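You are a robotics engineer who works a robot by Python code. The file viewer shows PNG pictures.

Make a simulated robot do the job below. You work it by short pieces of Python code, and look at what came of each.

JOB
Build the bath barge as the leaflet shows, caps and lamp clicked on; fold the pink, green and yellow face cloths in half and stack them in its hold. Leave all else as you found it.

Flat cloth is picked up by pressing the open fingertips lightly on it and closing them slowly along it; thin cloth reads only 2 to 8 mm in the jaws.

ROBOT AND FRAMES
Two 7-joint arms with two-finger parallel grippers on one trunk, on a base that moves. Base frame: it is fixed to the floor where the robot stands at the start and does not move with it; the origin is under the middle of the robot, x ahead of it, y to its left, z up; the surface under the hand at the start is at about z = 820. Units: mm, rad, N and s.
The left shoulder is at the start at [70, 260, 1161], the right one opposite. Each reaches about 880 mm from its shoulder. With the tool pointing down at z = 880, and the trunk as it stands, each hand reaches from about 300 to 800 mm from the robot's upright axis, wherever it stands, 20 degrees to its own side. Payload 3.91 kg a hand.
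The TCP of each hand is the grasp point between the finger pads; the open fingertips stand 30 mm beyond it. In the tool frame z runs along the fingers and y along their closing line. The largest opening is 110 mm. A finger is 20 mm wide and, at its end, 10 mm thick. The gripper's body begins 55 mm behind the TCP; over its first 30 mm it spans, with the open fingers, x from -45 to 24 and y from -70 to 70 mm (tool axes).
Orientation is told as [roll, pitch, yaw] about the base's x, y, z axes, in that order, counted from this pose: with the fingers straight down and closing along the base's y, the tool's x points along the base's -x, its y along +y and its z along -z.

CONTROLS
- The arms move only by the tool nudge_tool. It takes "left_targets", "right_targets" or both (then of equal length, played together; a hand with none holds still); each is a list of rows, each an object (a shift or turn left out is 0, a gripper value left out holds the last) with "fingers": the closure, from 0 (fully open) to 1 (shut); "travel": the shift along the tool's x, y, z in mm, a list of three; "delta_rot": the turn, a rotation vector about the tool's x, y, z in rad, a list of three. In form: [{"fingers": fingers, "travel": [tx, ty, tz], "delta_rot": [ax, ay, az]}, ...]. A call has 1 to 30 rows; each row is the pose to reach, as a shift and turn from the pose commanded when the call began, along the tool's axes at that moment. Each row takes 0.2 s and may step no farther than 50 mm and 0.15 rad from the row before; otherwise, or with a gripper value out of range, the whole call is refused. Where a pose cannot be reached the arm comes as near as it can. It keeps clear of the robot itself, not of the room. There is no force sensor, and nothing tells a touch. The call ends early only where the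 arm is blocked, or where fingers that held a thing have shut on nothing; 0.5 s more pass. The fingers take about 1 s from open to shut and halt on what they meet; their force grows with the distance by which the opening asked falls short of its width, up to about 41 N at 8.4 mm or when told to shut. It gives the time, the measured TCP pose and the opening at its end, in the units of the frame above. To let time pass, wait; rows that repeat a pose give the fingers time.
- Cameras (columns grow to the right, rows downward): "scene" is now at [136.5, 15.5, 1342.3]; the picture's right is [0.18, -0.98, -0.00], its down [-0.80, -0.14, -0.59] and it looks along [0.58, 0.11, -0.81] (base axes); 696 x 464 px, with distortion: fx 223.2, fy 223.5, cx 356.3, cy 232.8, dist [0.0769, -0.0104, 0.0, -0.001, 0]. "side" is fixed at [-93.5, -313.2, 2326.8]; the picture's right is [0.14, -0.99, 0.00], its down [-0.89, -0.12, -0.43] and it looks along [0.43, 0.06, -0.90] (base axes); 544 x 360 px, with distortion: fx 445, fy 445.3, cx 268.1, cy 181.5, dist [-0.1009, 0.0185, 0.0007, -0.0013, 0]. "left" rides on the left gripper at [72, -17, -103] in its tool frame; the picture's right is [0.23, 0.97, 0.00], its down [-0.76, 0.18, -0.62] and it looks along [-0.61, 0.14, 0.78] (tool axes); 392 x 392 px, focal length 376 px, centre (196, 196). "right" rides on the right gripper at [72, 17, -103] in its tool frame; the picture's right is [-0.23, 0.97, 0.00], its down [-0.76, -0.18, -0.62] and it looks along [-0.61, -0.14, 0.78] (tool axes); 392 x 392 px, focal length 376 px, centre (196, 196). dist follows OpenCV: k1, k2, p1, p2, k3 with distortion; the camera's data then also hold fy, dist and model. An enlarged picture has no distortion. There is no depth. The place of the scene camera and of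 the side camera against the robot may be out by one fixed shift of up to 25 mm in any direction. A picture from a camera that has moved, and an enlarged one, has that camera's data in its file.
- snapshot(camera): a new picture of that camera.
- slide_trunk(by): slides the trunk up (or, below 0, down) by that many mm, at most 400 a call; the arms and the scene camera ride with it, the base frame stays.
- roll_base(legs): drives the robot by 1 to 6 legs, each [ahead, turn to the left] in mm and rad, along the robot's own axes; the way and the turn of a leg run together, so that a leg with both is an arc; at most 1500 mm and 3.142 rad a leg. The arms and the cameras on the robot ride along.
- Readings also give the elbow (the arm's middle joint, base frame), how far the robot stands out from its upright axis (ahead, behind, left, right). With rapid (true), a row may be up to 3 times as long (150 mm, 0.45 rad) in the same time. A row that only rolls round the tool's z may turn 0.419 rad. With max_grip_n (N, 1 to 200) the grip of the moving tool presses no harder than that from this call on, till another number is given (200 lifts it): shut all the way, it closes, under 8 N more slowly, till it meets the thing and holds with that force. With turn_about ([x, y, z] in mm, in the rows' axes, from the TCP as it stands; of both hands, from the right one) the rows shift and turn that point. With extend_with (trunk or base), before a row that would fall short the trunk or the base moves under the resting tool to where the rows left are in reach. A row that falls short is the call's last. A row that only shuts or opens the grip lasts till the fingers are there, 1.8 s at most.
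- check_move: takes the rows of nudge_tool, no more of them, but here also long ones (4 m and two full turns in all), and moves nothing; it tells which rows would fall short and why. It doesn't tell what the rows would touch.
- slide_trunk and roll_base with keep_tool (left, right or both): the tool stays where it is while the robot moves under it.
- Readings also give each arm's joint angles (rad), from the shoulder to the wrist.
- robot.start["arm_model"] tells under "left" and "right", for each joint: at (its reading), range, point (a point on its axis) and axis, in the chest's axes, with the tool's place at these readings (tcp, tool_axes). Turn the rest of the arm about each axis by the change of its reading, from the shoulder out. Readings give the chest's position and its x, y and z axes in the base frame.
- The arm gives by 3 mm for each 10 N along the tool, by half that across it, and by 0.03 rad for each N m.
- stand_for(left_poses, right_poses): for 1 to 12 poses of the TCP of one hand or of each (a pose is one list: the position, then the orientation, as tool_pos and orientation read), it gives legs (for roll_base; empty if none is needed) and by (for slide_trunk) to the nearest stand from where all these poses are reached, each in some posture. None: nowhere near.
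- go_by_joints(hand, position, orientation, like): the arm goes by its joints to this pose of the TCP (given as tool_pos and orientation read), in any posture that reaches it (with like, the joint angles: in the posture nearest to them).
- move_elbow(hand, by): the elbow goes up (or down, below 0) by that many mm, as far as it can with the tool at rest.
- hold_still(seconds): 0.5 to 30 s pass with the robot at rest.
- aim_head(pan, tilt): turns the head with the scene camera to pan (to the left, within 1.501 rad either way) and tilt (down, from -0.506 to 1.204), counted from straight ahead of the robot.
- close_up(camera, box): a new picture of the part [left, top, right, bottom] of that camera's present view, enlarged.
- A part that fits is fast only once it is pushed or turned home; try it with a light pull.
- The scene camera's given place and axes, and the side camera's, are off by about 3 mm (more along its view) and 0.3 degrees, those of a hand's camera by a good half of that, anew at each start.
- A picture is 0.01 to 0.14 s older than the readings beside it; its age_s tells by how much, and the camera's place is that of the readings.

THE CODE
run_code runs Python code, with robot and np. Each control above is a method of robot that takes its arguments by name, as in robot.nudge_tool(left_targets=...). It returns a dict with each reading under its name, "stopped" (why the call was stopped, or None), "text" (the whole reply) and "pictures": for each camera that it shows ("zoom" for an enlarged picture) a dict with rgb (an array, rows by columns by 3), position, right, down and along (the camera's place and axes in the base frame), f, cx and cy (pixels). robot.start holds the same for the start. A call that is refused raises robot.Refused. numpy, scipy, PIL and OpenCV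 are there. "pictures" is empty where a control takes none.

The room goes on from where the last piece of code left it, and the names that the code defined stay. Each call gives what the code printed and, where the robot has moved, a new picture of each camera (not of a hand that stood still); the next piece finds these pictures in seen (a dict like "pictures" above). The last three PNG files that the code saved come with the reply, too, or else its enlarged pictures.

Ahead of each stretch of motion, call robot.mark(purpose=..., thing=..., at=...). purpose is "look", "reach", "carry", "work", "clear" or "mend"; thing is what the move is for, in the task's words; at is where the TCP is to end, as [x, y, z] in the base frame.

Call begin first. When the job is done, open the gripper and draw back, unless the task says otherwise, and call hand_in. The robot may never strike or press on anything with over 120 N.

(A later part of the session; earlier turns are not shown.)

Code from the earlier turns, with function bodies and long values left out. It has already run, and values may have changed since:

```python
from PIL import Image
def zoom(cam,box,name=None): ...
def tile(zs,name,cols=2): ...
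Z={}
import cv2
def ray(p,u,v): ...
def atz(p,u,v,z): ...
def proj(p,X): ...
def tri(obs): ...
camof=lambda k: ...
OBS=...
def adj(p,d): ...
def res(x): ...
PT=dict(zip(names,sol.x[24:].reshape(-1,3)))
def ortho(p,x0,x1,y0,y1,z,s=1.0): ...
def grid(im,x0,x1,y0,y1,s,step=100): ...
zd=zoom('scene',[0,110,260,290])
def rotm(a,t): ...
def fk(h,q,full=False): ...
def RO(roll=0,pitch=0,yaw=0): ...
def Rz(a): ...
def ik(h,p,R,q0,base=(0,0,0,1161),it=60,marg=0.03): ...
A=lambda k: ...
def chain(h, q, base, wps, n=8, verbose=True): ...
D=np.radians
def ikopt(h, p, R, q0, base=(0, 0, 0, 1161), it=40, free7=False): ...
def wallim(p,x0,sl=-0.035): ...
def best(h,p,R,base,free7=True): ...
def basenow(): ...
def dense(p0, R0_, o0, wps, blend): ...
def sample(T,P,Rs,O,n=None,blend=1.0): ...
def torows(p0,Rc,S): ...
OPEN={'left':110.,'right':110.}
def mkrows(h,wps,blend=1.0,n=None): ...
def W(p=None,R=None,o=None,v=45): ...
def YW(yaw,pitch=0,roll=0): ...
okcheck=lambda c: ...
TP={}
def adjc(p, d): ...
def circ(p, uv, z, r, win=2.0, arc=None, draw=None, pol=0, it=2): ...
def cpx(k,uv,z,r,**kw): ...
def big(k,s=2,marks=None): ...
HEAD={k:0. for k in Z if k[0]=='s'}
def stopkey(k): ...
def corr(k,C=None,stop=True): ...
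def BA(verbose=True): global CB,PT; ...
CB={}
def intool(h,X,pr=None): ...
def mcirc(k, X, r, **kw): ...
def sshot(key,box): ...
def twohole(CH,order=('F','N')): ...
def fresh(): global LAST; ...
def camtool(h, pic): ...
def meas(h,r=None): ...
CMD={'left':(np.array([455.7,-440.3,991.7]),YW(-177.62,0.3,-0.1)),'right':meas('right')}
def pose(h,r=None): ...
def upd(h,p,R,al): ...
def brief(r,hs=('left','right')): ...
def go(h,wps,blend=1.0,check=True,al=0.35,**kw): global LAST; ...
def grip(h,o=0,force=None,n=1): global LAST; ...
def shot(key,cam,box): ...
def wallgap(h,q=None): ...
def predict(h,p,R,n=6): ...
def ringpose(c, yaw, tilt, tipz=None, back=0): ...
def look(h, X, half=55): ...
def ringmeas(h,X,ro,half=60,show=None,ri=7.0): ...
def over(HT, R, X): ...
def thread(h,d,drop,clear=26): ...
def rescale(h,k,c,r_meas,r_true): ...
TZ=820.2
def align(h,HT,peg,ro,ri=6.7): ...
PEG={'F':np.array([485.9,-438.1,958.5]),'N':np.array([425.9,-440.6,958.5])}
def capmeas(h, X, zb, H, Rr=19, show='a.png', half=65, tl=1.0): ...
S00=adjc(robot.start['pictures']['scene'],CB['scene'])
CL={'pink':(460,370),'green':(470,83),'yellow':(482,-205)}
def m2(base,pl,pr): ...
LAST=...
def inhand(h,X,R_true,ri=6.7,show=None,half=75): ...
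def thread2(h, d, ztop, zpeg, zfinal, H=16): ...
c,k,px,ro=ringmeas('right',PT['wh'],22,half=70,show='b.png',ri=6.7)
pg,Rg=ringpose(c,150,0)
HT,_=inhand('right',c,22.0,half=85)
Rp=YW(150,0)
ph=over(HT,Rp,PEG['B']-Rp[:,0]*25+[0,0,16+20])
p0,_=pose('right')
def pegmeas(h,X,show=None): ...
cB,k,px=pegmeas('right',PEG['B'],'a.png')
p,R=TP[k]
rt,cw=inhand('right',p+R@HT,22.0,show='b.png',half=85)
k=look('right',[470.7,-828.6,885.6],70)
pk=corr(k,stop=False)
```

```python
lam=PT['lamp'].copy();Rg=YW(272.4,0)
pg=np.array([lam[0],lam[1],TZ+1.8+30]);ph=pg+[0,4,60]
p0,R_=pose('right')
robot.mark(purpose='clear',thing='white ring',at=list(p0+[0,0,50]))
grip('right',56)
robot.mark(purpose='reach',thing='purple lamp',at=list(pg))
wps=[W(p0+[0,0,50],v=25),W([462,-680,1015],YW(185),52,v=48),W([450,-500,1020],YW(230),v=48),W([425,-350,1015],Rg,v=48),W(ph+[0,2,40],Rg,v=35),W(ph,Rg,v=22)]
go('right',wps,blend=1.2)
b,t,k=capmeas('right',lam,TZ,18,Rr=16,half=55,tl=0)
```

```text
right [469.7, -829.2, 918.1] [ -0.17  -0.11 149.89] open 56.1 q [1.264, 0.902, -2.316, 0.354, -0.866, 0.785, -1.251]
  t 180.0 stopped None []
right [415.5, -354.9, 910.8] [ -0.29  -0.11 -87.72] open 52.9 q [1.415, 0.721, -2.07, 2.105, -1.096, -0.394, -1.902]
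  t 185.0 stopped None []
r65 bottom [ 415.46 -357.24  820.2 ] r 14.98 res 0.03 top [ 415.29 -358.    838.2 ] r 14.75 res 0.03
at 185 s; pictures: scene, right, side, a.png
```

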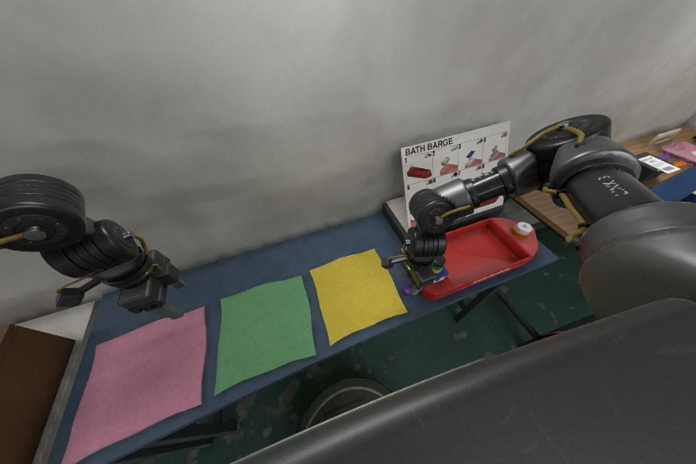

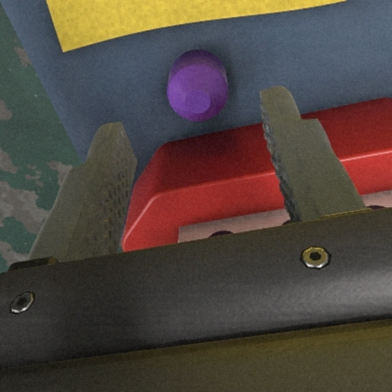

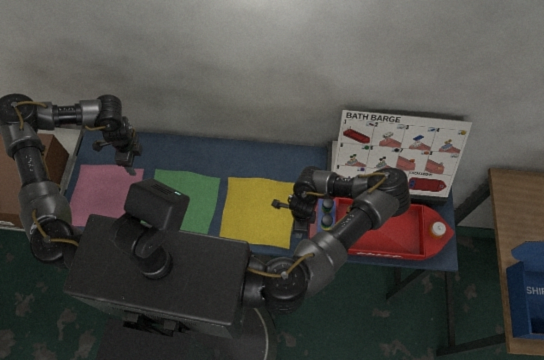

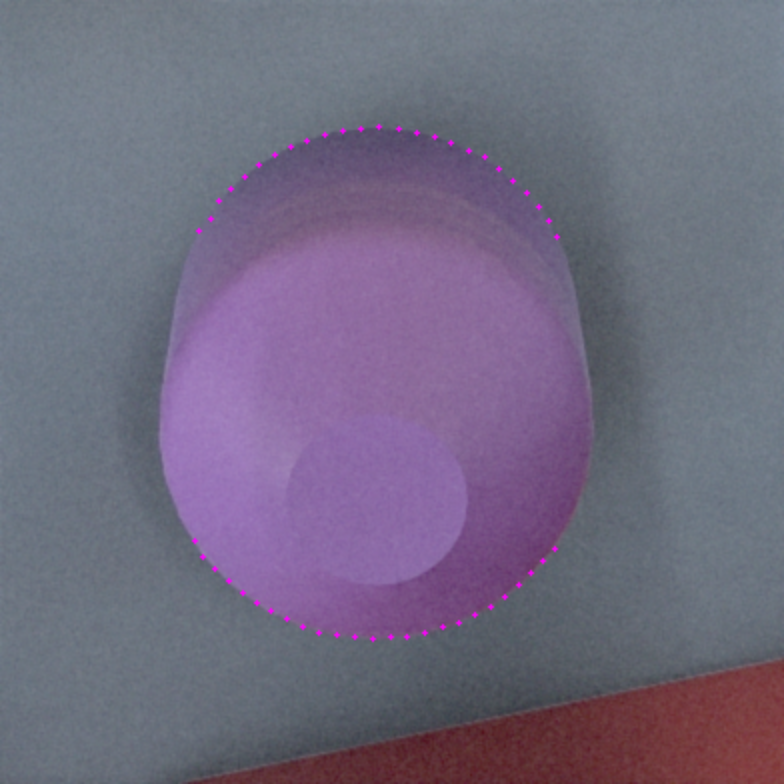

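```python
cc=b[0];pg=np.array([cc[0],cc[1]+0.3,TZ+4.2+30])
go('right',[W(pg+[0,0,15],Rg,v=18),W(pg,v=9)])
grip('right',0,200)
assert 24<LAST['right_opening']<31
b,t,k=capmeas('right',cc,TZ,20,Rr=15,half=70,tl=0)
HB=intool('right',b[0],TP[k]);HTp=intool('right',t[0],TP[k]);print(HB,HTp)
Rp=YW(165,0)
ph=over(HB,Rp,PEG['B']-Rp[:,0]*18+[0,0,20])
robot.mark(purpose='carry',thing='purple lamp',at=list(over(HB,Rp,[*PEG['B'][:2],901.3])))
p0,_=pose('right')
go('right',[W(p0+[0,3,50],v=22),W([422,-350,1020],v=45),W([450,-500,1025],YW(232),v=48),W(ph+[-3,60,25],YW(172),v=48),W(ph,Rp,v=25)],blend=1.2)
cB,k,px=pegmeas('right',PEG['B'],'b.png')
p,R=TP[k];X=p+R@HB;b,t,k=capmeas('right',X,X[2],20,Rr=15,half=70,tl=0);print(intool('right',b[0],TP[k]),intool('right',t[0],TP[k]))
print(cB-b[0])
```

```text
right [415.8, -357.5, 853.7] [ -0.29  -0.11 -87.72] open 52.9 q [1.283, 0.702, -2.079, 1.955, -0.986, -0.449, -2.046]
  t 186.5 stopped None []
right [414.9, -356.9, 854.0] [ -0.11  -0.11 -87.49] open 28.6 q [1.281, 0.702, -2.08, 1.96, -0.986, -0.456, -2.044]
  t 187.6 stopped None []
r66 bottom [ 414.39 -356.7   820.2 ] r 14.88 res 0.04 top [ 414.34 -357.15  840.2 ] r 14.14 res 0.03
[-1.16 -0.07 34.61] [-1.63 -0.16 14.61]
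right [455.3, -824.5, 966.7] [  0.11   0.17 165.13] open 28.6 q [1.473, 1.089, -2.136, 0.674, -1.084, 0.459, -1.634]
  t 192.5 stopped None []
r67 peg [ 470.67 -828.37  912.6 ] r 3.99 res 0.02 | in tool [15.34  0.6  54.98]
r68 bottom [ 454.75 -823.46  932.87] r 14.87 res 0.02 top [ 454.44 -823.24  952.87] r 14.26 res 0.03
[-1.2  -0.05 34.61] [-1.44 -0.16 14.61]
[ 15.92  -4.92 -20.27]
at 193 s; pictures: scene, right, side, b.png, a.png
```

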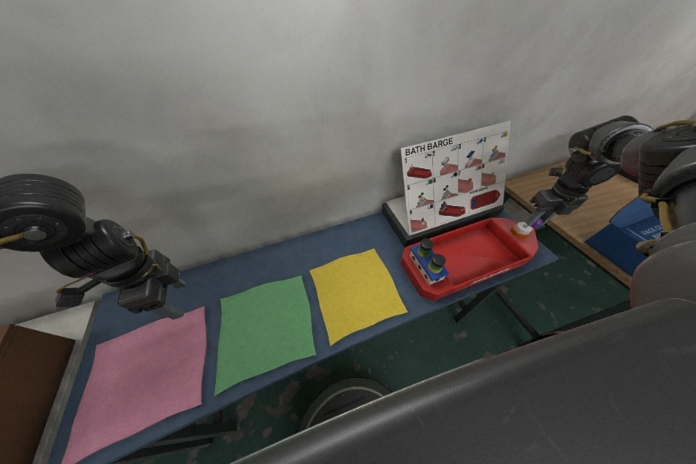

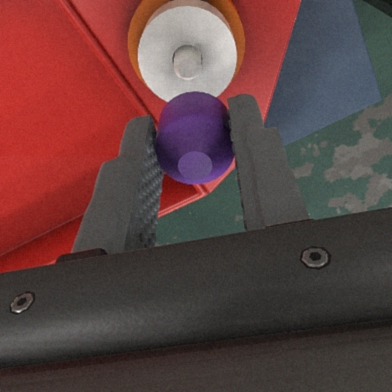

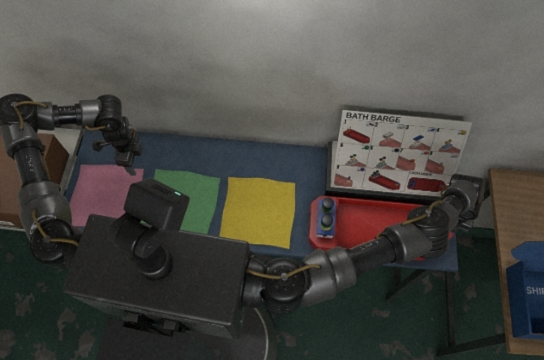

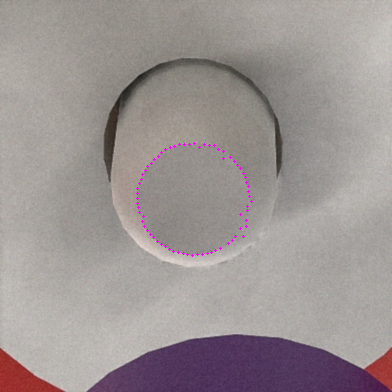

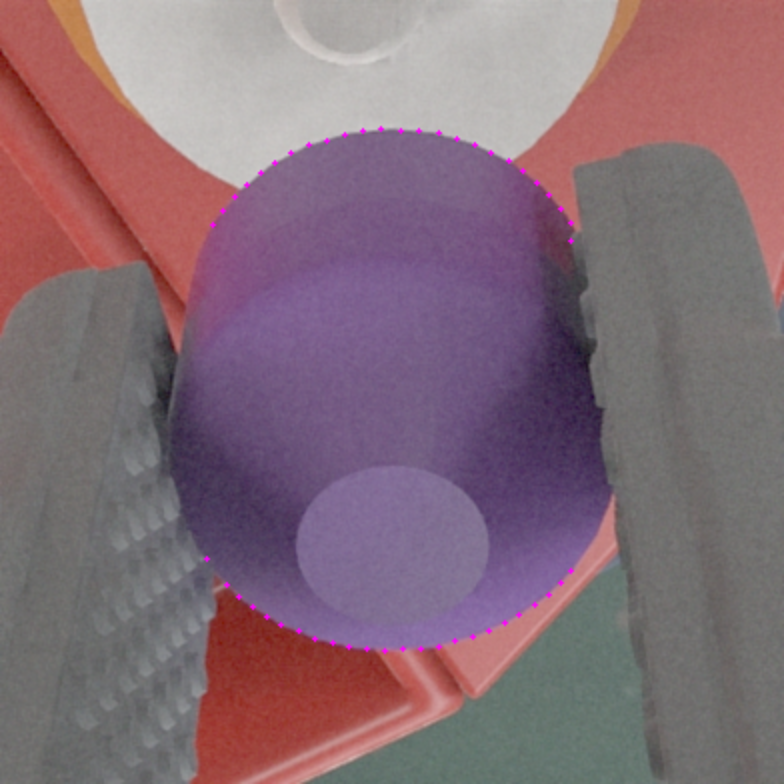

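```python
zb0=b[0][2]-0.4;pm0=meas('right')[0].copy();c0=CMD['right'][0].copy();print(pm0-c0)
t_=c0+[16.15,-5.0,0];cl=zb0-912.6
go('right',[W(t_-[0,0,cl-11],v=12),W(t_-[0,0,cl-4],v=4),W(t_-[0,0,zb0-901.3],v=4)],al=0)
zb=zb0+meas('right')[0][2]-pm0[2];print('give',meas('right')[0]-CMD['right'][0],'lamp bottom',zb)
p,R=meas('right');X=p+R@HB;b2,t2,k=capmeas('right',X,X[2],20,Rr=15,half=80,tl=0);print(intool('right',b2[0],TP[k]),intool('right',t2[0],TP[k]))
sshot('s22',[500,205,550,255]);Image.fromarray(big('s22',1)).save('b.png')
```

```text
[ 0.51 -0.06 -0.33]
right [471.7, -829.3, 937.7] [  0.23   0.29 165.13] open 28.6 q [1.326, 0.929, -2.271, 0.398, -0.953, 0.714, -1.587]
  t 194.7 stopped None []
give [0.76 0.14 1.84] lamp bottom 903.4673333837452
r69 bottom [ 470.69 -828.07  903.08] r 14.99 res 0.04 top [ 470.35 -827.85  923.08] r 14.35 res 0.04
[-1.6  -0.14 35.46] [-1.88 -0.24 15.46]
at 195 s; pictures: scene, right, side, a.png, b.png
```

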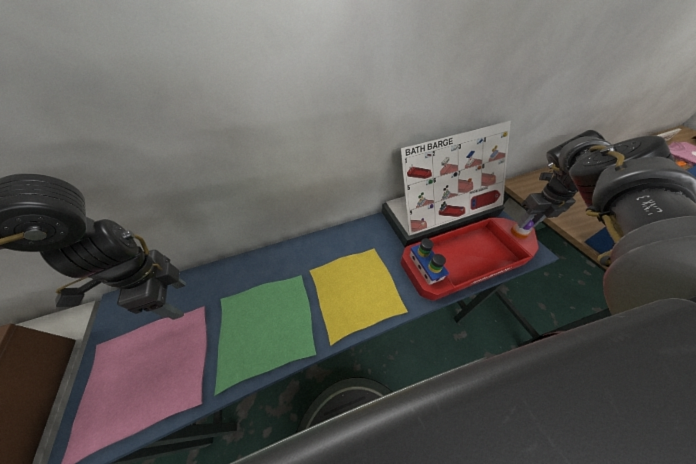

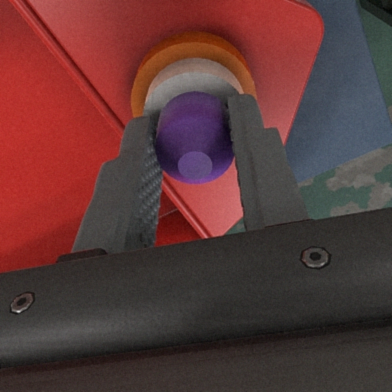

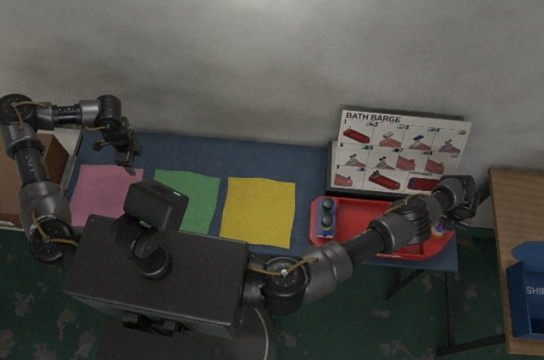

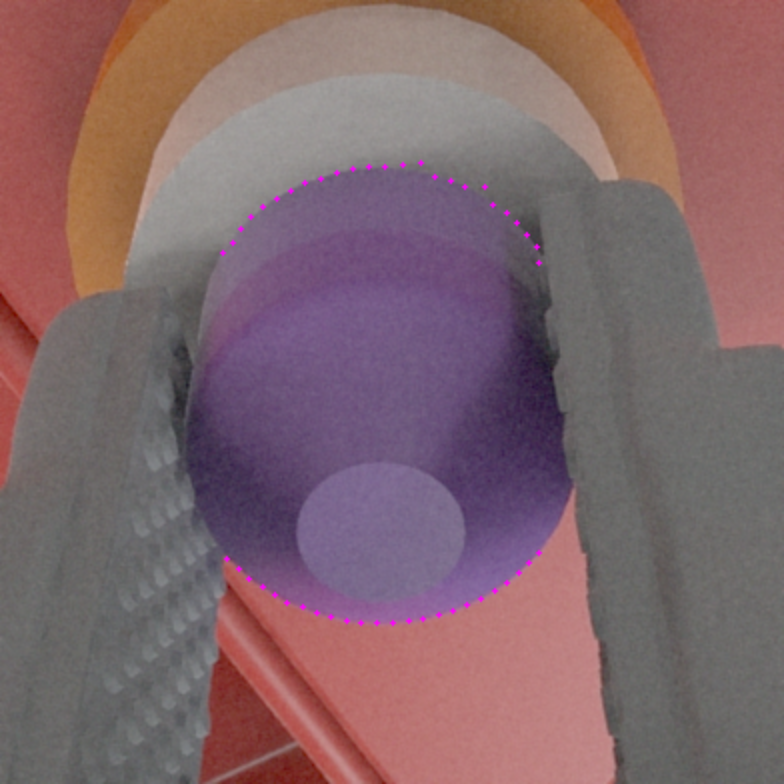

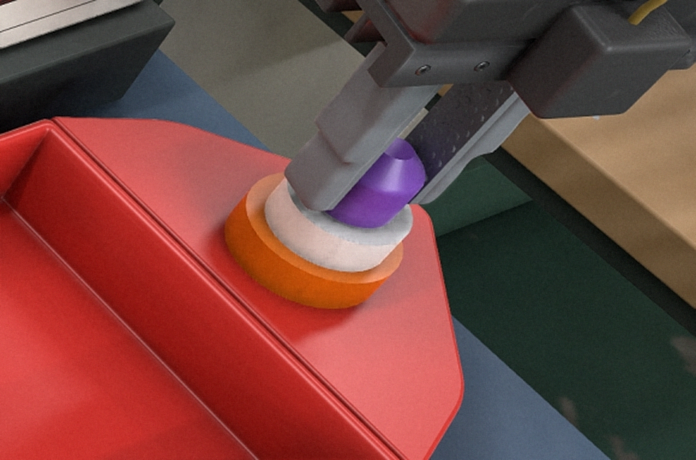

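```python
robot.mark(purpose='work',thing='purple lamp (press till it clicks)',at=[471,-829,935])
zs=CMD['right'][0].copy();k_pre=k
go('right',[W(zs-[0,0,14.5],v=3)],al=0)
zb=zb0+meas('right')[0][2]-pm0[2];print('give',meas('right')[0]-CMD['right'][0],'lamp bottom',zb)
def lampgap():
    p,R=meas('right');X=p+R@HB;b2,t2,k=capmeas('right',X,X[2],20,Rr=15,half=80,tl=0);print(intool('right',b2[0],TP[k]),intool('right',t2[0],TP[k]));return k
def relgap(k):
    # top of lamp and near rim of white ring, both in tool axes at fixed assumed depth
    pk=corr(k,stop=False);p,R=TP[k];X=p+R@[-1.6,-0.1,35.5];a=np.degrees(np.arctan2(*(pk['position'][:2]-X[:2])[::-1]))
    w=circ(pk,proj(pk,X),X[2],22,win=2,arc=(a-50,a+51),it=3);T=p+R@[-1.6,-0.1,6.5];tp=circ(pk,proj(pk,T),T[2],5,win=1.5,it=3)
    print(k,'white near edge x',intool('right',w[0],TP[k])[0]+w[1],'lamp top',intool('right',tp[0],TP[k]),tp[1])
k=lampgap();relgap(k_pre);relgap(k)
sshot('s23',[500,205,550,255]);Image.fromarray(big('s23',1)).save('b.png')
```

```text
right [471.5, -829.7, 933.2] [  0.29   0.63 165.01] open 28.3 q [1.297, 0.909, -2.309, 0.36, -0.902, 0.766, -1.546]
  t 196.4 stopped None []
give [ 0.56 -0.26 11.84] lamp bottom 898.9673333837452
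r70 bottom [ 468.92 -827.52  898.58] r 15.38 res 0.04 top [ 468.39 -827.2   918.58] r 14.79 res 0.03
[-3.52 -0.6  35.41] [-3.89 -0.7  15.4 ]
r69 white near edge x 20.809542732830675 lamp top [-1.63 -0.2   6.5 ] 5.9985030550953455
r70 white near edge x 19.03404503420107 lamp top [-2.17 -0.26  6.49] 4.788108422431188
at 196 s; pictures: scene, right, side, a.png, b.png
```

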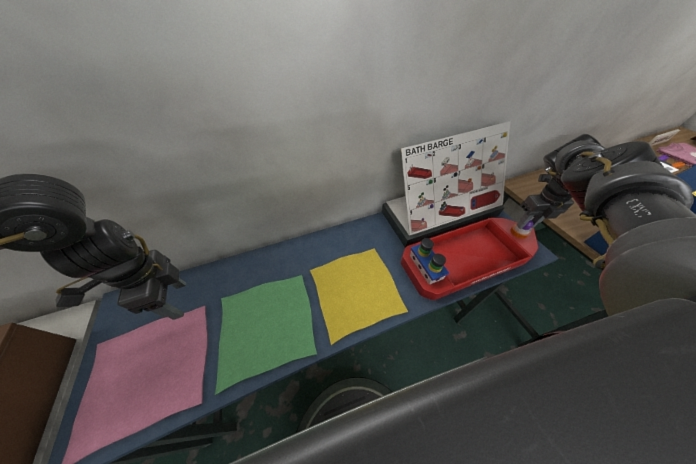

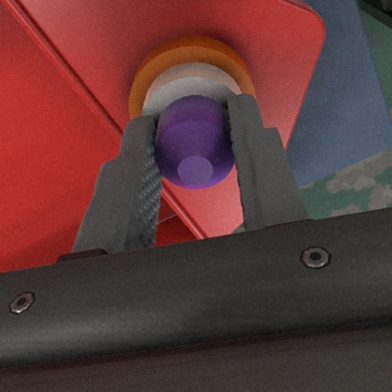

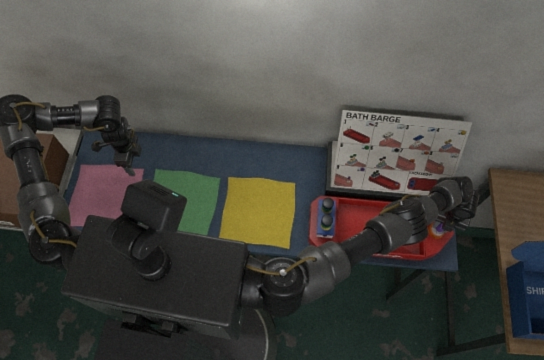

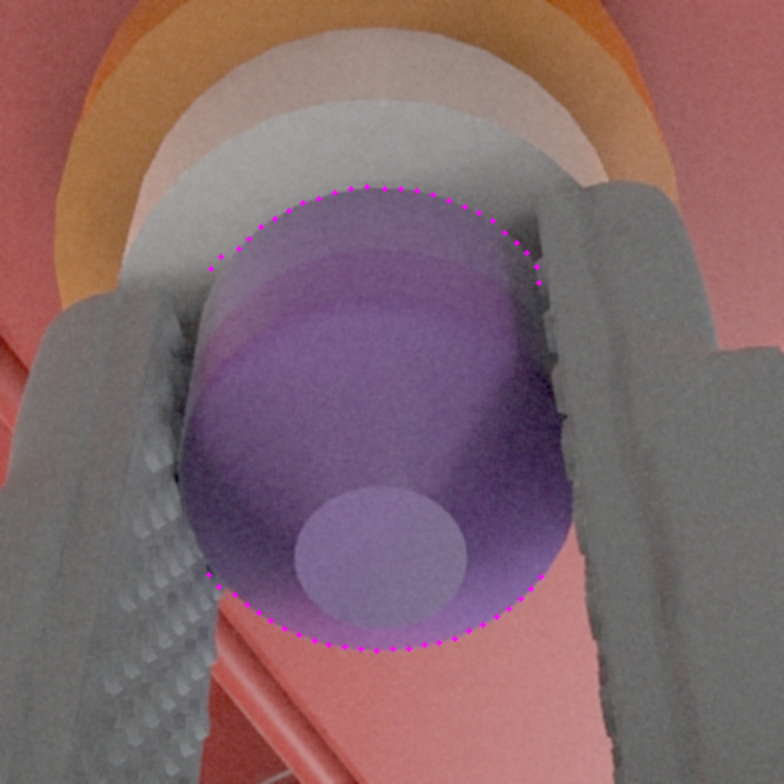

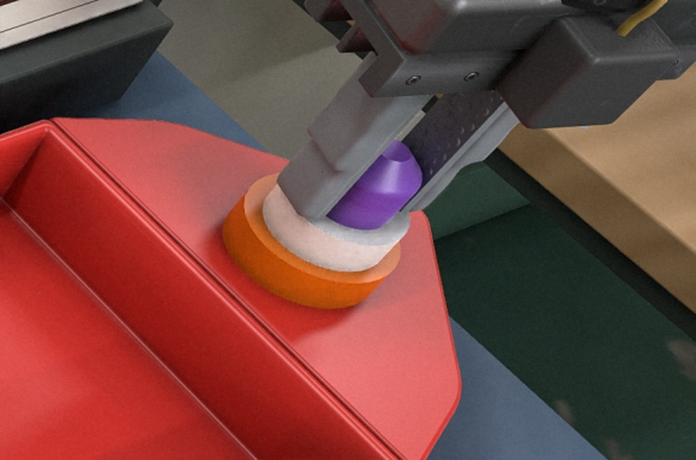

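```python
robot.mark(purpose='work',thing='purple lamp (light pull)',at=[471,-829,937])
zn=meas('right')[0][2]+0.5
p0=CMD['right'][0]
go('right',[W([p0[0],p0[1],zn-1],v=6),W([p0[0],p0[1],zn+3],v=2)],al=0)
print('give',meas('right')[0]-CMD['right'][0])
k3=lampgap();relgap(k3)
sshot('s24',[500,205,550,255]);Image.fromarray(big('s24',1)).save('b.png')
```

```text
right [472.9, -829.3, 935.4] [  0.29   0.29 165.3 ] open 28.3 q [1.325, 0.93, -2.265, 0.403, -0.951, 0.705, -1.587]
  t 197.8 stopped None []
give [ 1.96  0.14 -1.3 ]
r71 bottom [ 470.26 -827.19  900.78] r 15.36 res 0.05 top [ 469.64 -826.89  920.78] r 14.73 res 0.02
[-3.42 -0.64 35.32] [-3.99 -0.71 15.32]
r71 white near edge x 19.075126554973156 lamp top [-2.85 -0.12  6.49] 5.150114681469181
at 198 s; pictures: scene, side, a.png, b.png
```

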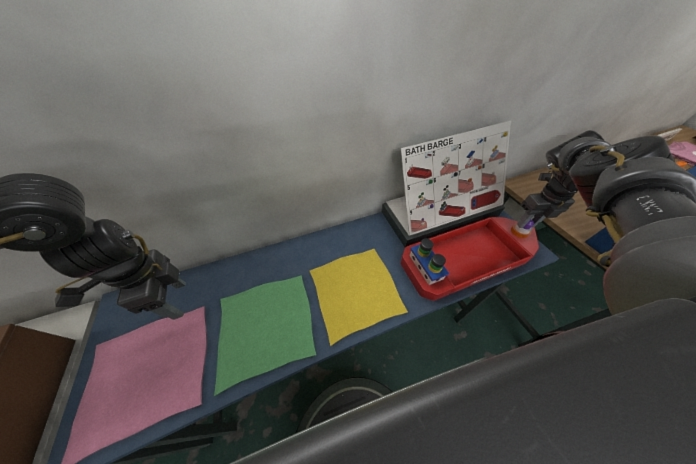

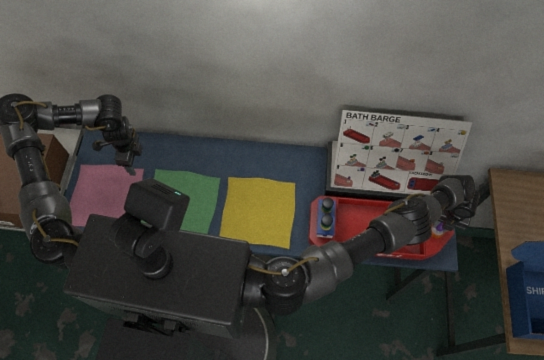

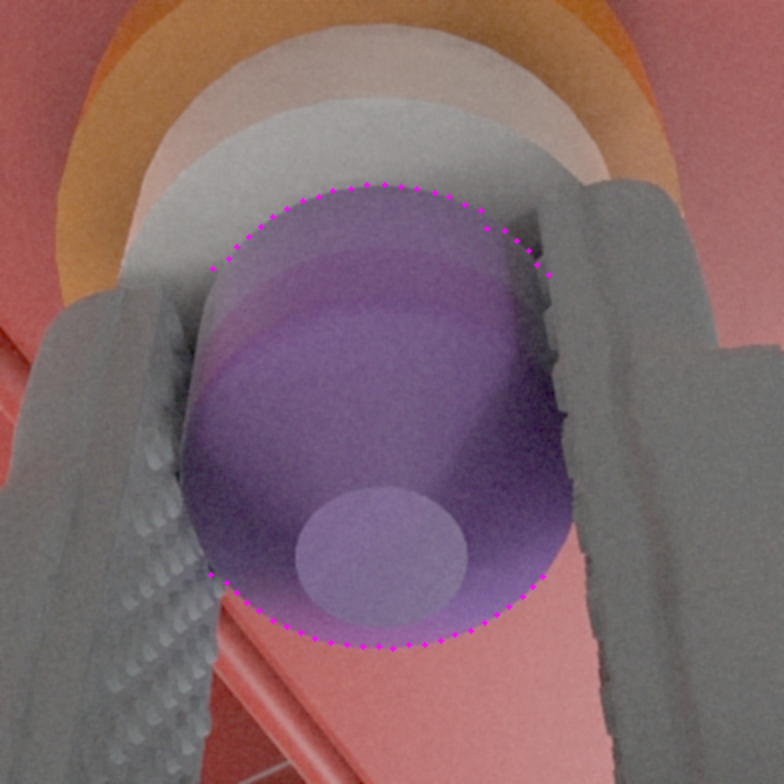

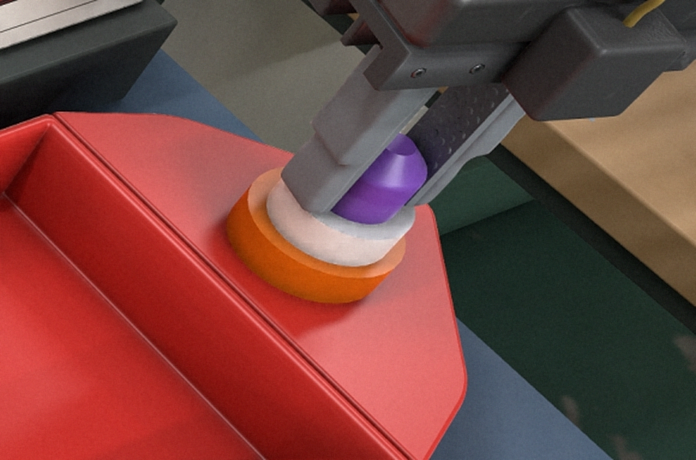

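```python
p0=CMD['right'][0]
go('right',[W([p0[0]-0.5,p0[1],zn+0.3],v=2)],al=0)
robot.mark(purpose='clear',thing='purple lamp',at=[460,-790,1010])
grip('right',50)
go('right',[W([p0[0],p0[1],zn+50],v=25),W([455,-700,1030],YW(140),60)],blend=1.5)
sshot('s25',[500,205,550,255]);Image.fromarray(big('s25',1)).save('b.png')
def hdcorr(p,cam,hd=0):
    q=adjc(p,CB[cam])
    if cam=='scene': q['position']=q['position']+Rz(hd)@CB['shift']
    return q
def clothmask(im,name):
    hsv=cv2.cvtColor(cv2.GaussianBlur(im,(0,0),1),cv2.COLOR_RGB2HSV).astype(int);h,s,v=hsv[...,0],hsv[...,1],hsv[...,2]
    m={'pink':(h>155)&(h<174)&(s>55)&(s<150)&(v>70),'green':(h>50)&(h<75)&(s>55)&(v>65),'yellow':(h>20)&(h<33)&(s>110)&(v>80)}[name]
    m=cv2.morphologyEx(m.astype(np.uint8),cv2.MORPH_OPEN,np.ones((3,3)))
    n,l,st,_=cv2.connectedComponentsWithStats(m);return (l==1+st[1:,4].argmax()).astype(np.uint8)
def contour(p,name,z):
    m=clothmask(p['rgb'],name);c=max(cv2.findContours(m,0,1)[0],key=len)[:,0]
    return np.array([atz(p,u,v,z)[:2] for u,v in c])
CONT={}
import matplotlib;matplotlib.use('Agg');import matplotlib.pyplot as plt
plt.figure(figsize=(15,6))
S00=hdcorr(robot.start['pictures']['scene'],'scene');D6=corr('d6')
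for nm in CL:
    for p,col in((S00,'r'),(D6,'b')):
        c=contour(p,nm,823.5);plt.plot(-c[:,1],c[:,0],col,lw=0.7);CONT[nm,col]=c
        M=cv2.moments(c.astype(np.float32));print(nm,col,M['m10']/M['m00'],M['m01']/M['m00'],np.sqrt(M['m00']),cv2.minAreaRect(c.astype(np.float32)))
plt.axis('equal');plt.grid();plt.savefig('a.png',bbox_inches='tight');plt.close()
```

```text
right [471.8, -830.2, 933.3] [  0.11   0.17 165.18] open 28.3 q [1.318, 0.929, -2.271, 0.398, -0.942, 0.716, -1.58]
  t 198.8 stopped None []
right [471.4, -829.2, 934.0] [  0.11   0.17 165.18] open 50.4 q [1.321, 0.932, -2.264, 0.403, -0.948, 0.709, -1.583]
  t 199.6 stopped None []
right [454.9, -700.6, 1030.7] [ -0.17   0.11 140.32] open 58.4 q [1.621, 1.309, -1.822, 1.436, -1.367, 0.042, -0.785]
  t 201.5 stopped None []
Traceback (most recent call last):
  File "code86", line 20, in <module>
    import matplotlib;matplotlib.use('Agg');import matplotlib.pyplot as plt
    ^^^^^^^^^^^^^^^^^
ModuleNotFoundError: No module named 'matplotlib'
at 202 s; pictures: scene, right, side, b.png
```

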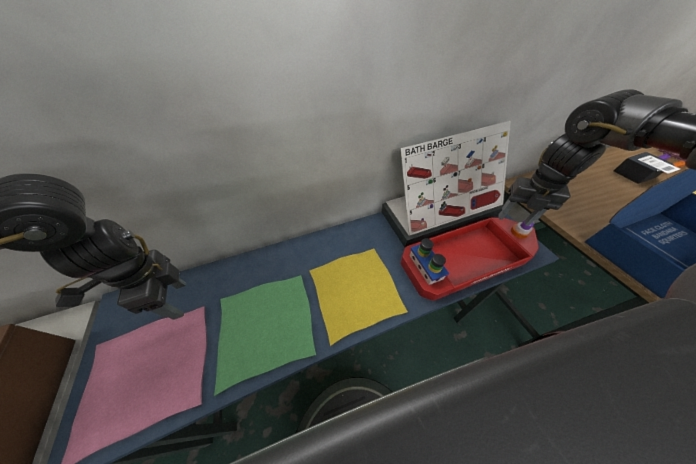

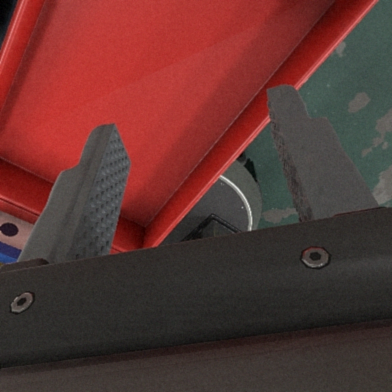

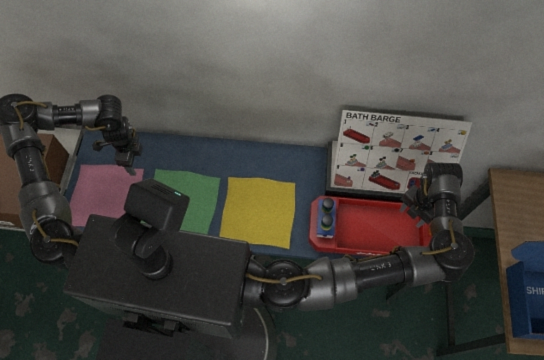

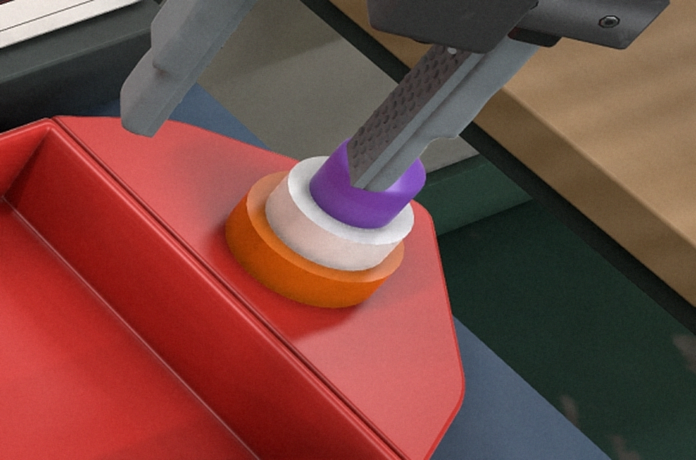

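```python
def plot(curves,name,x0=280,x1=660,y0=-360,y1=540,s=1.6):
    im=np.full((int((x1-x0)*s),int((y1-y0)*s),3),40,np.uint8);im=grid(im,x0,x1,y0,y1,s,50)//2
    for c,col in curves:
        q=np.c_[(y1-c[:,1])*s,(x1-c[:,0])*s].round().astype(np.int32);cv2.polylines(im,[q],True,col,1)
    Image.fromarray(im).save(name)
S00=hdcorr(robot.start['pictures']['scene'],'scene');D6=corr('d6')
sshot('s26',[200,240,420,400]);S26=corr('s26');sshot('s27',[50,295,220,464]);S27=corr('s27')
cur=[];CORN={}
def corners(c):
    m=c.mean(0);return np.array([c[np.argmax((c-m)@np.array(d))] for d in((1,1),(1,-1),(-1,-1),(-1,1))])
for nm in CL:
    for p,col in((S00,(255,80,80)),(D6,(80,160,255)),(S27 if nm=='pink' else S26,(80,255,80))):
        c=contour(p,nm,823.5);cur.append((c,col));CONT[nm,col]=c
        M=cv2.moments(c.astype(np.float32));print(nm,col,np.array([M['m10']/M['m00'],M['m01']/M['m00'],np.sqrt(M['m00'])]),corners(c).round().tolist())
plot(cur,'a.png')
sshot('s28',[400,205,545,305]);p=corr('s28')
b_=grid(ortho(p,340,600,-900,-380,869.8,2.5),340,600,-900,-380,2.5,20);Image.fromarray(b_).save('b.png');Image.fromarray(big('s28',2)).save('c.png')
```

```text
pink (255, 80, 80) [458.46 366.39 247.21] [[571.0, 495.0], [579.0, 251.0], [338.0, 242.0], [324.0, 483.0]]
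pink (80, 160, 255) [457.15 365.58 248.55] [[570.0, 497.0], [583.0, 250.0], [337.0, 239.0], [320.0, 485.0]]
pink (80, 255, 80) [456.38 365.88 249.25] [[572.0, 496.0], [585.0, 250.0], [336.0, 237.0], [320.0, 487.0]]
green (255, 80, 80) [470.25  80.97 248.71] [[592.0, 204.0], [590.0, -42.0], [340.0, -36.0], [344.0, 209.0]]
green (80, 160, 255) [469.01  80.99 249.02] [[591.0, 206.0], [587.0, -43.0], [338.0, -37.0], [341.0, 210.0]]
green (80, 255, 80) [468.4   80.61 249.68] [[594.0, 205.0], [588.0, -43.0], [337.0, -38.0], [340.0, 211.0]]
yellow (255, 80, 80) [ 481.35 -204.76  247.06] [[596.0, -80.0], [606.0, -318.0], [359.0, -328.0], [351.0, -82.0]]
yellow (80, 160, 255) [ 479.99 -204.15  248.46] [[596.0, -76.0], [603.0, -322.0], [356.0, -327.0], [346.0, -83.0]]
yellow (80, 255, 80) [ 479.56 -204.57  249.22] [[596.0, -75.0], [605.0, -322.0], [355.0, -329.0], [346.0, -82.0]]
at 202 s; pictures: a.png, b.png, c.png
```

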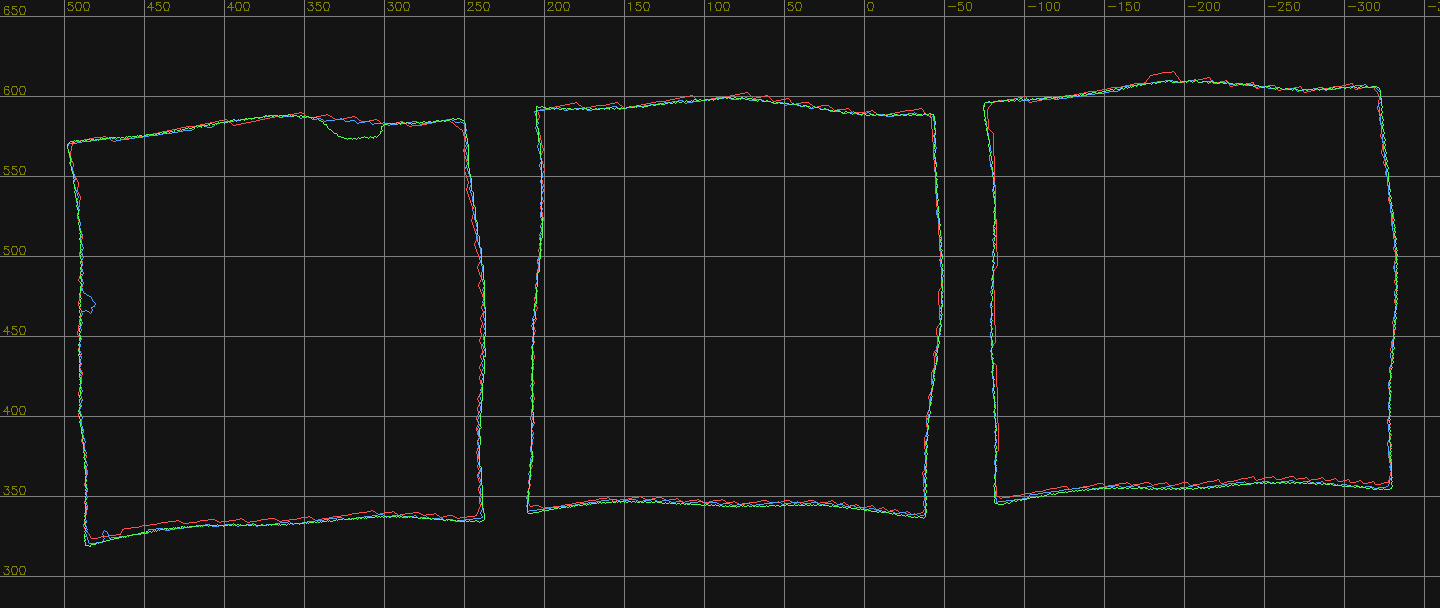

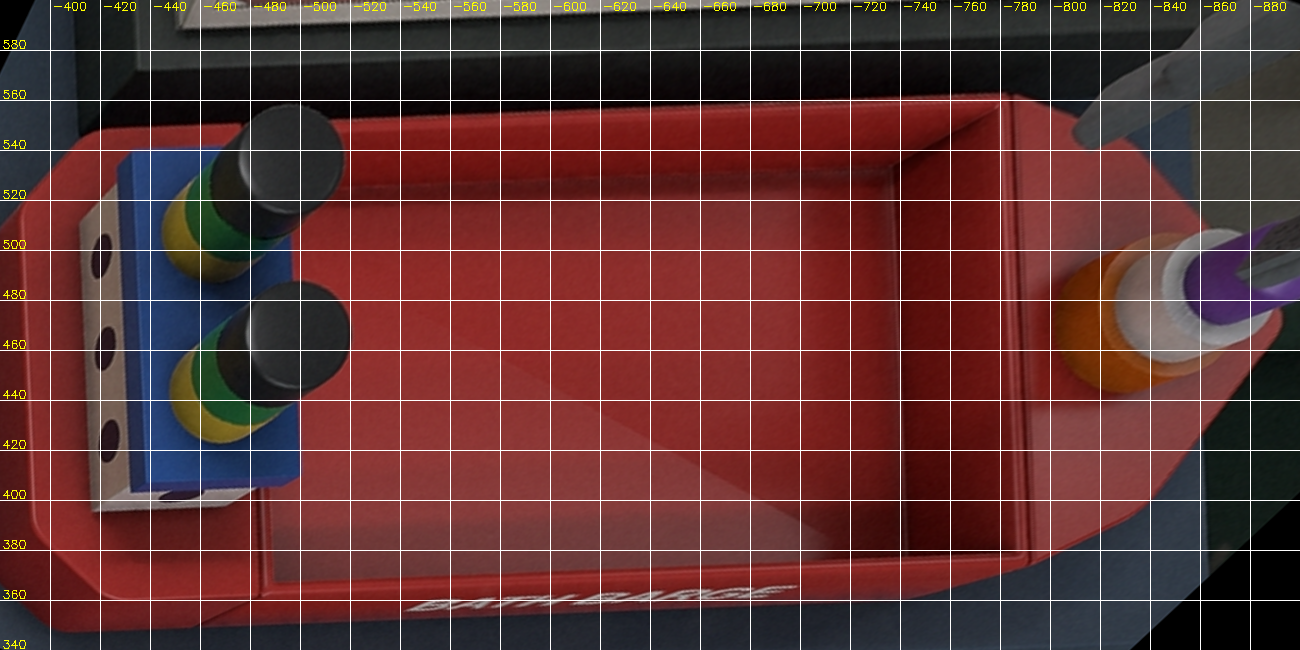

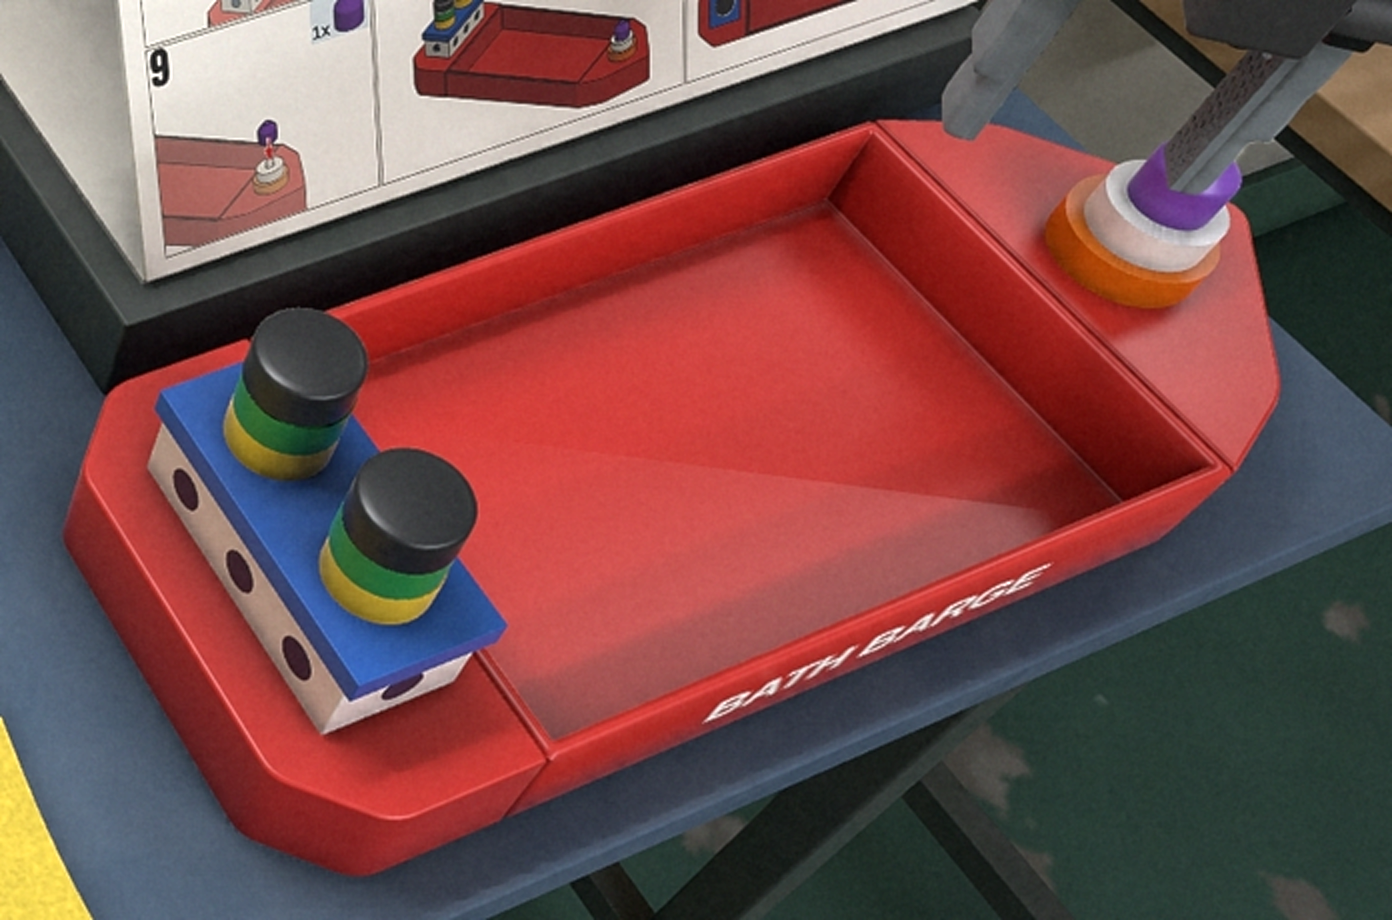

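```python
p8=corr('s8');pt,Rt=TP['l4']
def onplane(p,u,v,o,n):
    a,d=ray(p,u,v);return a+d*((o-a)@n)/(d@n)
for uv in((50,47),(100,82),(131,42),(78,2)): print(Rt.T@(onplane(p8,*uv,pt+Rt@[0,-17,0],Rt[:,1])-pt))
CLO={'pink':(np.array([457.5,366.]),3.0),'green':(np.array([469.5,81.]),-1.0),'yellow':(np.array([480.,-204.]),2.0)}
OFFL,OFFR=76,-86
def pair(c,ang,z,tilt=0):
    # c: xy of the fold's middle at the fingertips, z: height of the fingertips, tilt: wrists lean toward -x (deg)
    u=Rz(D(ang))@[0,1,0];T=Rz(D(ang))@rotm([0,1,0],-D(tilt));out={}
    for h,off,yw in(('left',OFFL,-90),('right',OFFR,90)):
        R=T@YW(yw);out[h]=(np.array([c[0],c[1],z])+u*off-R[:,2]*30,R)
    return out
def evalpair(P,base):
    o=[]
    for h in P:
        m,q,pts=best(h,*P[h],base,free7=False);o.append((round(float(m),2),None if q is None else round(float(q[6]),1)))
    return o
zc=1343
for hd in(0.62,0.7,0.78): print('pink',hd,evalpair(pair(*CLO['pink'],822),(51,-61,hd,zc)),evalpair(pair(*CLO['pink'],980),(51,-61,hd,zc)))
HC=np.array([463.5,-640.])
for H in((40,-330),(30,-380),(20,-430),(10,-480)):
    for hd in(-0.35,-0.5,-0.65):
        print(H,hd,'A',[evalpair(pair(HC+[dx,0],2.3,z,tl),(*H,hd,zc)) for dx,z,tl in((40,1000,30),(-48,845,30))],'B',[evalpair(pair(HC+[dx,0],2.3,z,0),(*H,hd,zc)) for dx,z in((-130,940),(50,845))])
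```

```text
[  99.2   -17.   -107.92]
[ 86.15 -17.   -89.31]
[  65.11  -17.   -109.28]
[  78.55  -17.   -129.42]
pink 0.62 [(0.43, 0.3), (0.14, 1.5)] [(0.39, 0.5), (0.22, 2.0)]
pink 0.7 [(0.33, -0.8), (0.26, 1.7)] [(0.38, 0.4), (0.33, 2.1)]
pink 0.78 [(0.25, -1.3), (0.38, 1.9)] [(0.31, 0.3), (0.38, 2.2)]
(40, -330) -0.35 A [[(-1.0, None), (0.54, 0.7)], [(0.21, 0.5), (0.6, -0.1)]] B [[(0.02, 2.3), (0.39, 1.0)], [(0.12, 1.5), (0.46, 0.6)]]
(40, -330) -0.5 A [[(0.08, 2.5), (0.56, 0.7)], [(0.14, 0.6), (0.72, 0.1)]] B [[(0.17, 2.5), (0.42, 0.9)], [(0.33, 1.8), (0.42, 0.4)]]
(40, -330) -0.65 A [[(0.2, 2.7), (0.59, 0.6)], [(0.07, 0.6), (0.73, 0.0)]] B [[(0.29, 2.6), (0.43, 0.8)], [(0.43, 2.0), (0.2, -0.9)]]
(30, -380) -0.35 A [[(0.06, 2.4), (0.54, 0.9)], [(0.17, 0.5), (0.57, 0.2)]] B [[(0.13, 2.4), (0.38, 1.2)], [(0.28, 1.6), (0.46, 0.7)]]
(30, -380) -0.5 A [[(0.17, 2.6), (0.56, 0.8)], [(0.1, 0.5), (0.7, 0.2)]] B [[(0.25, 2.6), (0.42, 1.1)], [(0.43, 1.9), (0.33, 0.5)]]
(30, -380) -0.65 A [[(0.21, 2.8), (0.57, 0.7)], [(0.07, 2.9), (0.69, 0.1)]] B [[(0.36, 2.7), (0.43, 1.0)], [(0.45, 2.0), (0.13, -0.9)]]
(20, -430) -0.35 A [[(0.15, 2.5), (0.53, 1.1)], [(0.14, 0.5), (0.58, 0.4)]] B [[(0.23, 2.5), (0.39, 1.3)], [(0.4, 1.7), (0.46, 0.7)]]
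(20, -430) -0.5 A [[(0.23, 2.7), (0.57, 0.9)], [(0.08, 0.5), (0.66, 0.3)]] B [[(0.34, 2.6), (0.43, 1.2)], [(0.44, 1.9), (0.25, 0.4)]]
(20, -430) -0.65 A [[(0.21, 2.8), (0.46, 0.8)], [(0.04, 0.6), (0.66, 0.2)]] B [[(0.3, 2.8), (0.43, 1.1)], [(0.46, 1.9), (0.05, -0.9)]]
(10, -480) -0.35 A [[(0.24, 2.5), (0.53, 1.2)], [(0.14, 0.5), (0.57, 0.6)]] B [[(0.33, 2.5), (0.42, 1.4)], [(0.44, 1.7), (0.37, 0.8)]]
(10, -480) -0.5 A [[(0.22, 2.7), (0.49, 1.1)], [(0.09, 0.5), (0.59, 0.4)]] B [[(0.28, 2.7), (0.42, 1.3)], [(0.46, 1.8), (0.15, -0.2)]]
(10, -480) -0.65 A [[(0.16, 2.9), (0.38, 0.8)], [(0.05, 0.6), (0.58, 0.3)]] B [[(0.15, 2.8), (0.33, 1.1)], [(0.47, 1.9), (-1.0, None)]]
at 202 s; pictures: none, as the robot has not moved
```

```python
def go2(wl,wr,blend=1.0,check=True,al=0.35,quiet=False,**kw):
    # both hands, waypoint by waypoint in step
    global LAST
    dat={}
    for h,w in(('left',wl),('right',wr)):
        p0,Rc=pose(h);dat[h]=list(dense(p0,Rc,OPEN[h],w,blend))
    Tm=np.r_[0,np.cumsum(np.maximum(np.diff(dat['left'][0]),np.diff(dat['right'][0])))]
    rows={};SS={}
    for h,w in(('left',wl),('right',wr)):
        _,P,Rs,O=dat[h];useo=any(x.get('o') is not None for x in w)
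        SS[h]=sample(Tm,P,Rs,O if useo else [None],None,blend);rows[h+'_targets']=torows(*pose(h),SS[h])
    n=len(rows['left_targets']);assert n<=30,n
    if check:
        c=robot.check_move(**rows)
        if check=='only': print(n,c['text']);return c
        if not okcheck(c): print('NOT RUN',c['text']);raise RuntimeError('check')
    LAST=robot.nudge_tool(**rows,**kw);brief(LAST)
    for h in SS: OPEN[h]=dat[h][3][-1];upd(h,SS[h][-1][0],SS[h][-1][1],al)
    return LAST
def gopair(Ps,o=None,v=45,**kw):
    vs=v if isinstance(v,(list,tuple)) else [v]*len(Ps);os_=o if isinstance(o,(list,tuple)) else [o]*len(Ps)
    return go2([W(*P['left'],oo,vv) for P,vv,oo in zip(Ps,vs,os_)],[W(*P['right'],oo,vv) for P,vv,oo in zip(Ps,vs,os_)],**kw)
def before(P,dth):
    # where a pair must be now so that it is at P after the base has turned by dth
    b=basenow();o=np.array([b[0],b[1],0]);B=Rz(-dth)
    return {h:(o+B@(P[h][0]-o),B@P[h][1]) for h in P}
dth=0.70-basenow()[2]
c,ang=CLO['pink'];Ppre=pair(c+[-70,-62],ang,990);Pb=before(Ppre,dth);print({h:Pb[h][0] for h in Pb})
robot.mark(purpose='reach',thing='pink face cloth',at=[458,366,852])
gopair([Pb],o=46,blend=2)
LAST=robot.roll_base(legs=[[0,dth]]);print(LAST['stopped'])
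LAST=robot.aim_head(pan=0.0,tilt=0.85);print(LAST['text'])
CMD['left']=meas('left');CMD['right']=meas('right')
```

```text
{'left': array([ 593.68,   41.18, 1020.  ]), 'right': array([ 491.08,  -84.19, 1020.  ])}
left [593.7, 41.8, 1019.8] [   0.      0.29 -129.32] open 46.2 q [1.672, 0.237, -1.974, 1.58, -1.194, 0.091, 0.693]
right [491.0, -83.1, 1021.4] [ 0.    0.   50.71] open 47.5 q [1.667, -0.014, -1.92, 1.761, -1.21, 0.03, 2.412]
  t 205.3 stopped None []
None
time: 209.1
left_tool_pos: [374.4, 386.2, 1019.9]
left_orientation: [0.0, 0.005, -1.499]
left_opening: 46.2
left_joint angles: [1.672, 0.239, -1.972, 1.585, -1.194, 0.089, 0.696]
left_elbow: [172.0, 474.0, 1370.0]
right_tool_pos: [386.7, 224.7, 1020.5]
right_orientation: [0.0, 0.0, 1.644]
right_opening: 47.5
right_joint angles: [1.665, -0.01, -1.92, 1.763, -1.208, 0.026, 2.41]
right_elbow: [537.0, 63.0, 1369.0]
trunk travel left (down, up): [-854.0, 86.0]
robot x, y, heading: [49.9, -61.3, 0.72]
stands out: [600.0, 280.0, 400.0, 320.0]
chest position: [50.9, -60.6, 1344.1]
chest axes: [[0.7523, 0.6588, -0.0002], [-0.6588, 0.7523, 0.0001], [0.0002, 0.0001, 1.0]]
head pan, tilt: [0.002, 0.85]
at 209 s; pictures: scene, right, left, side
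```

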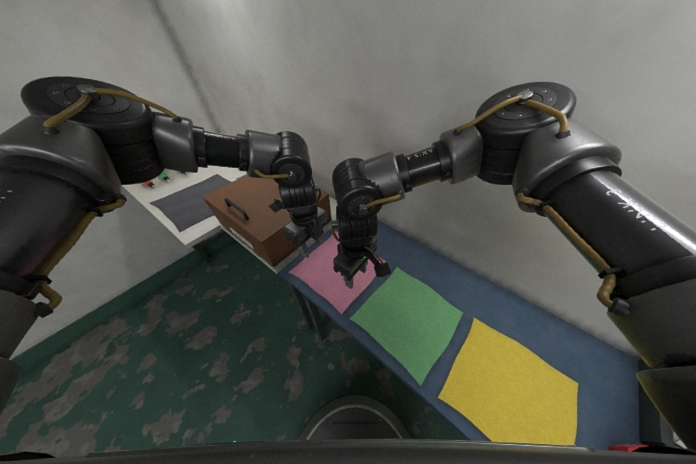

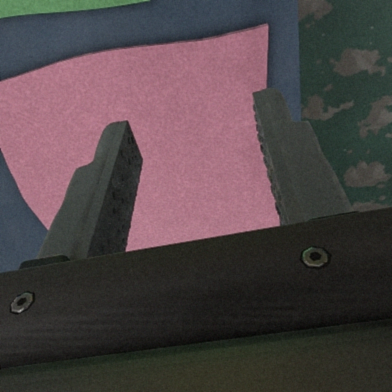

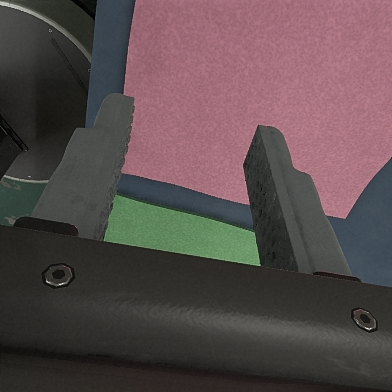

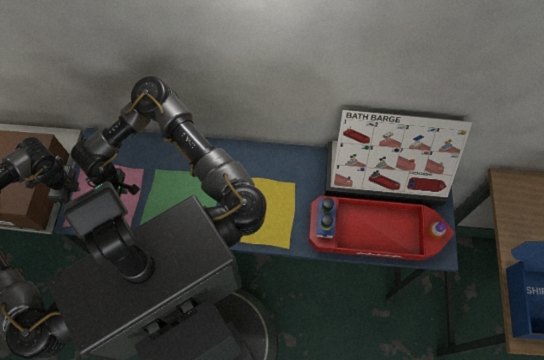

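```python
sshot('s29',[235,180,345,290]);Z['d9']=zoom('side',[0,120,100,240])
Z['s30']=zd;HEAD['s30']=0
tile([big('s29',1),big('s30',1),big('d9',1)],'a.png')
```

```text
at 209 s; pictures: a.png
```

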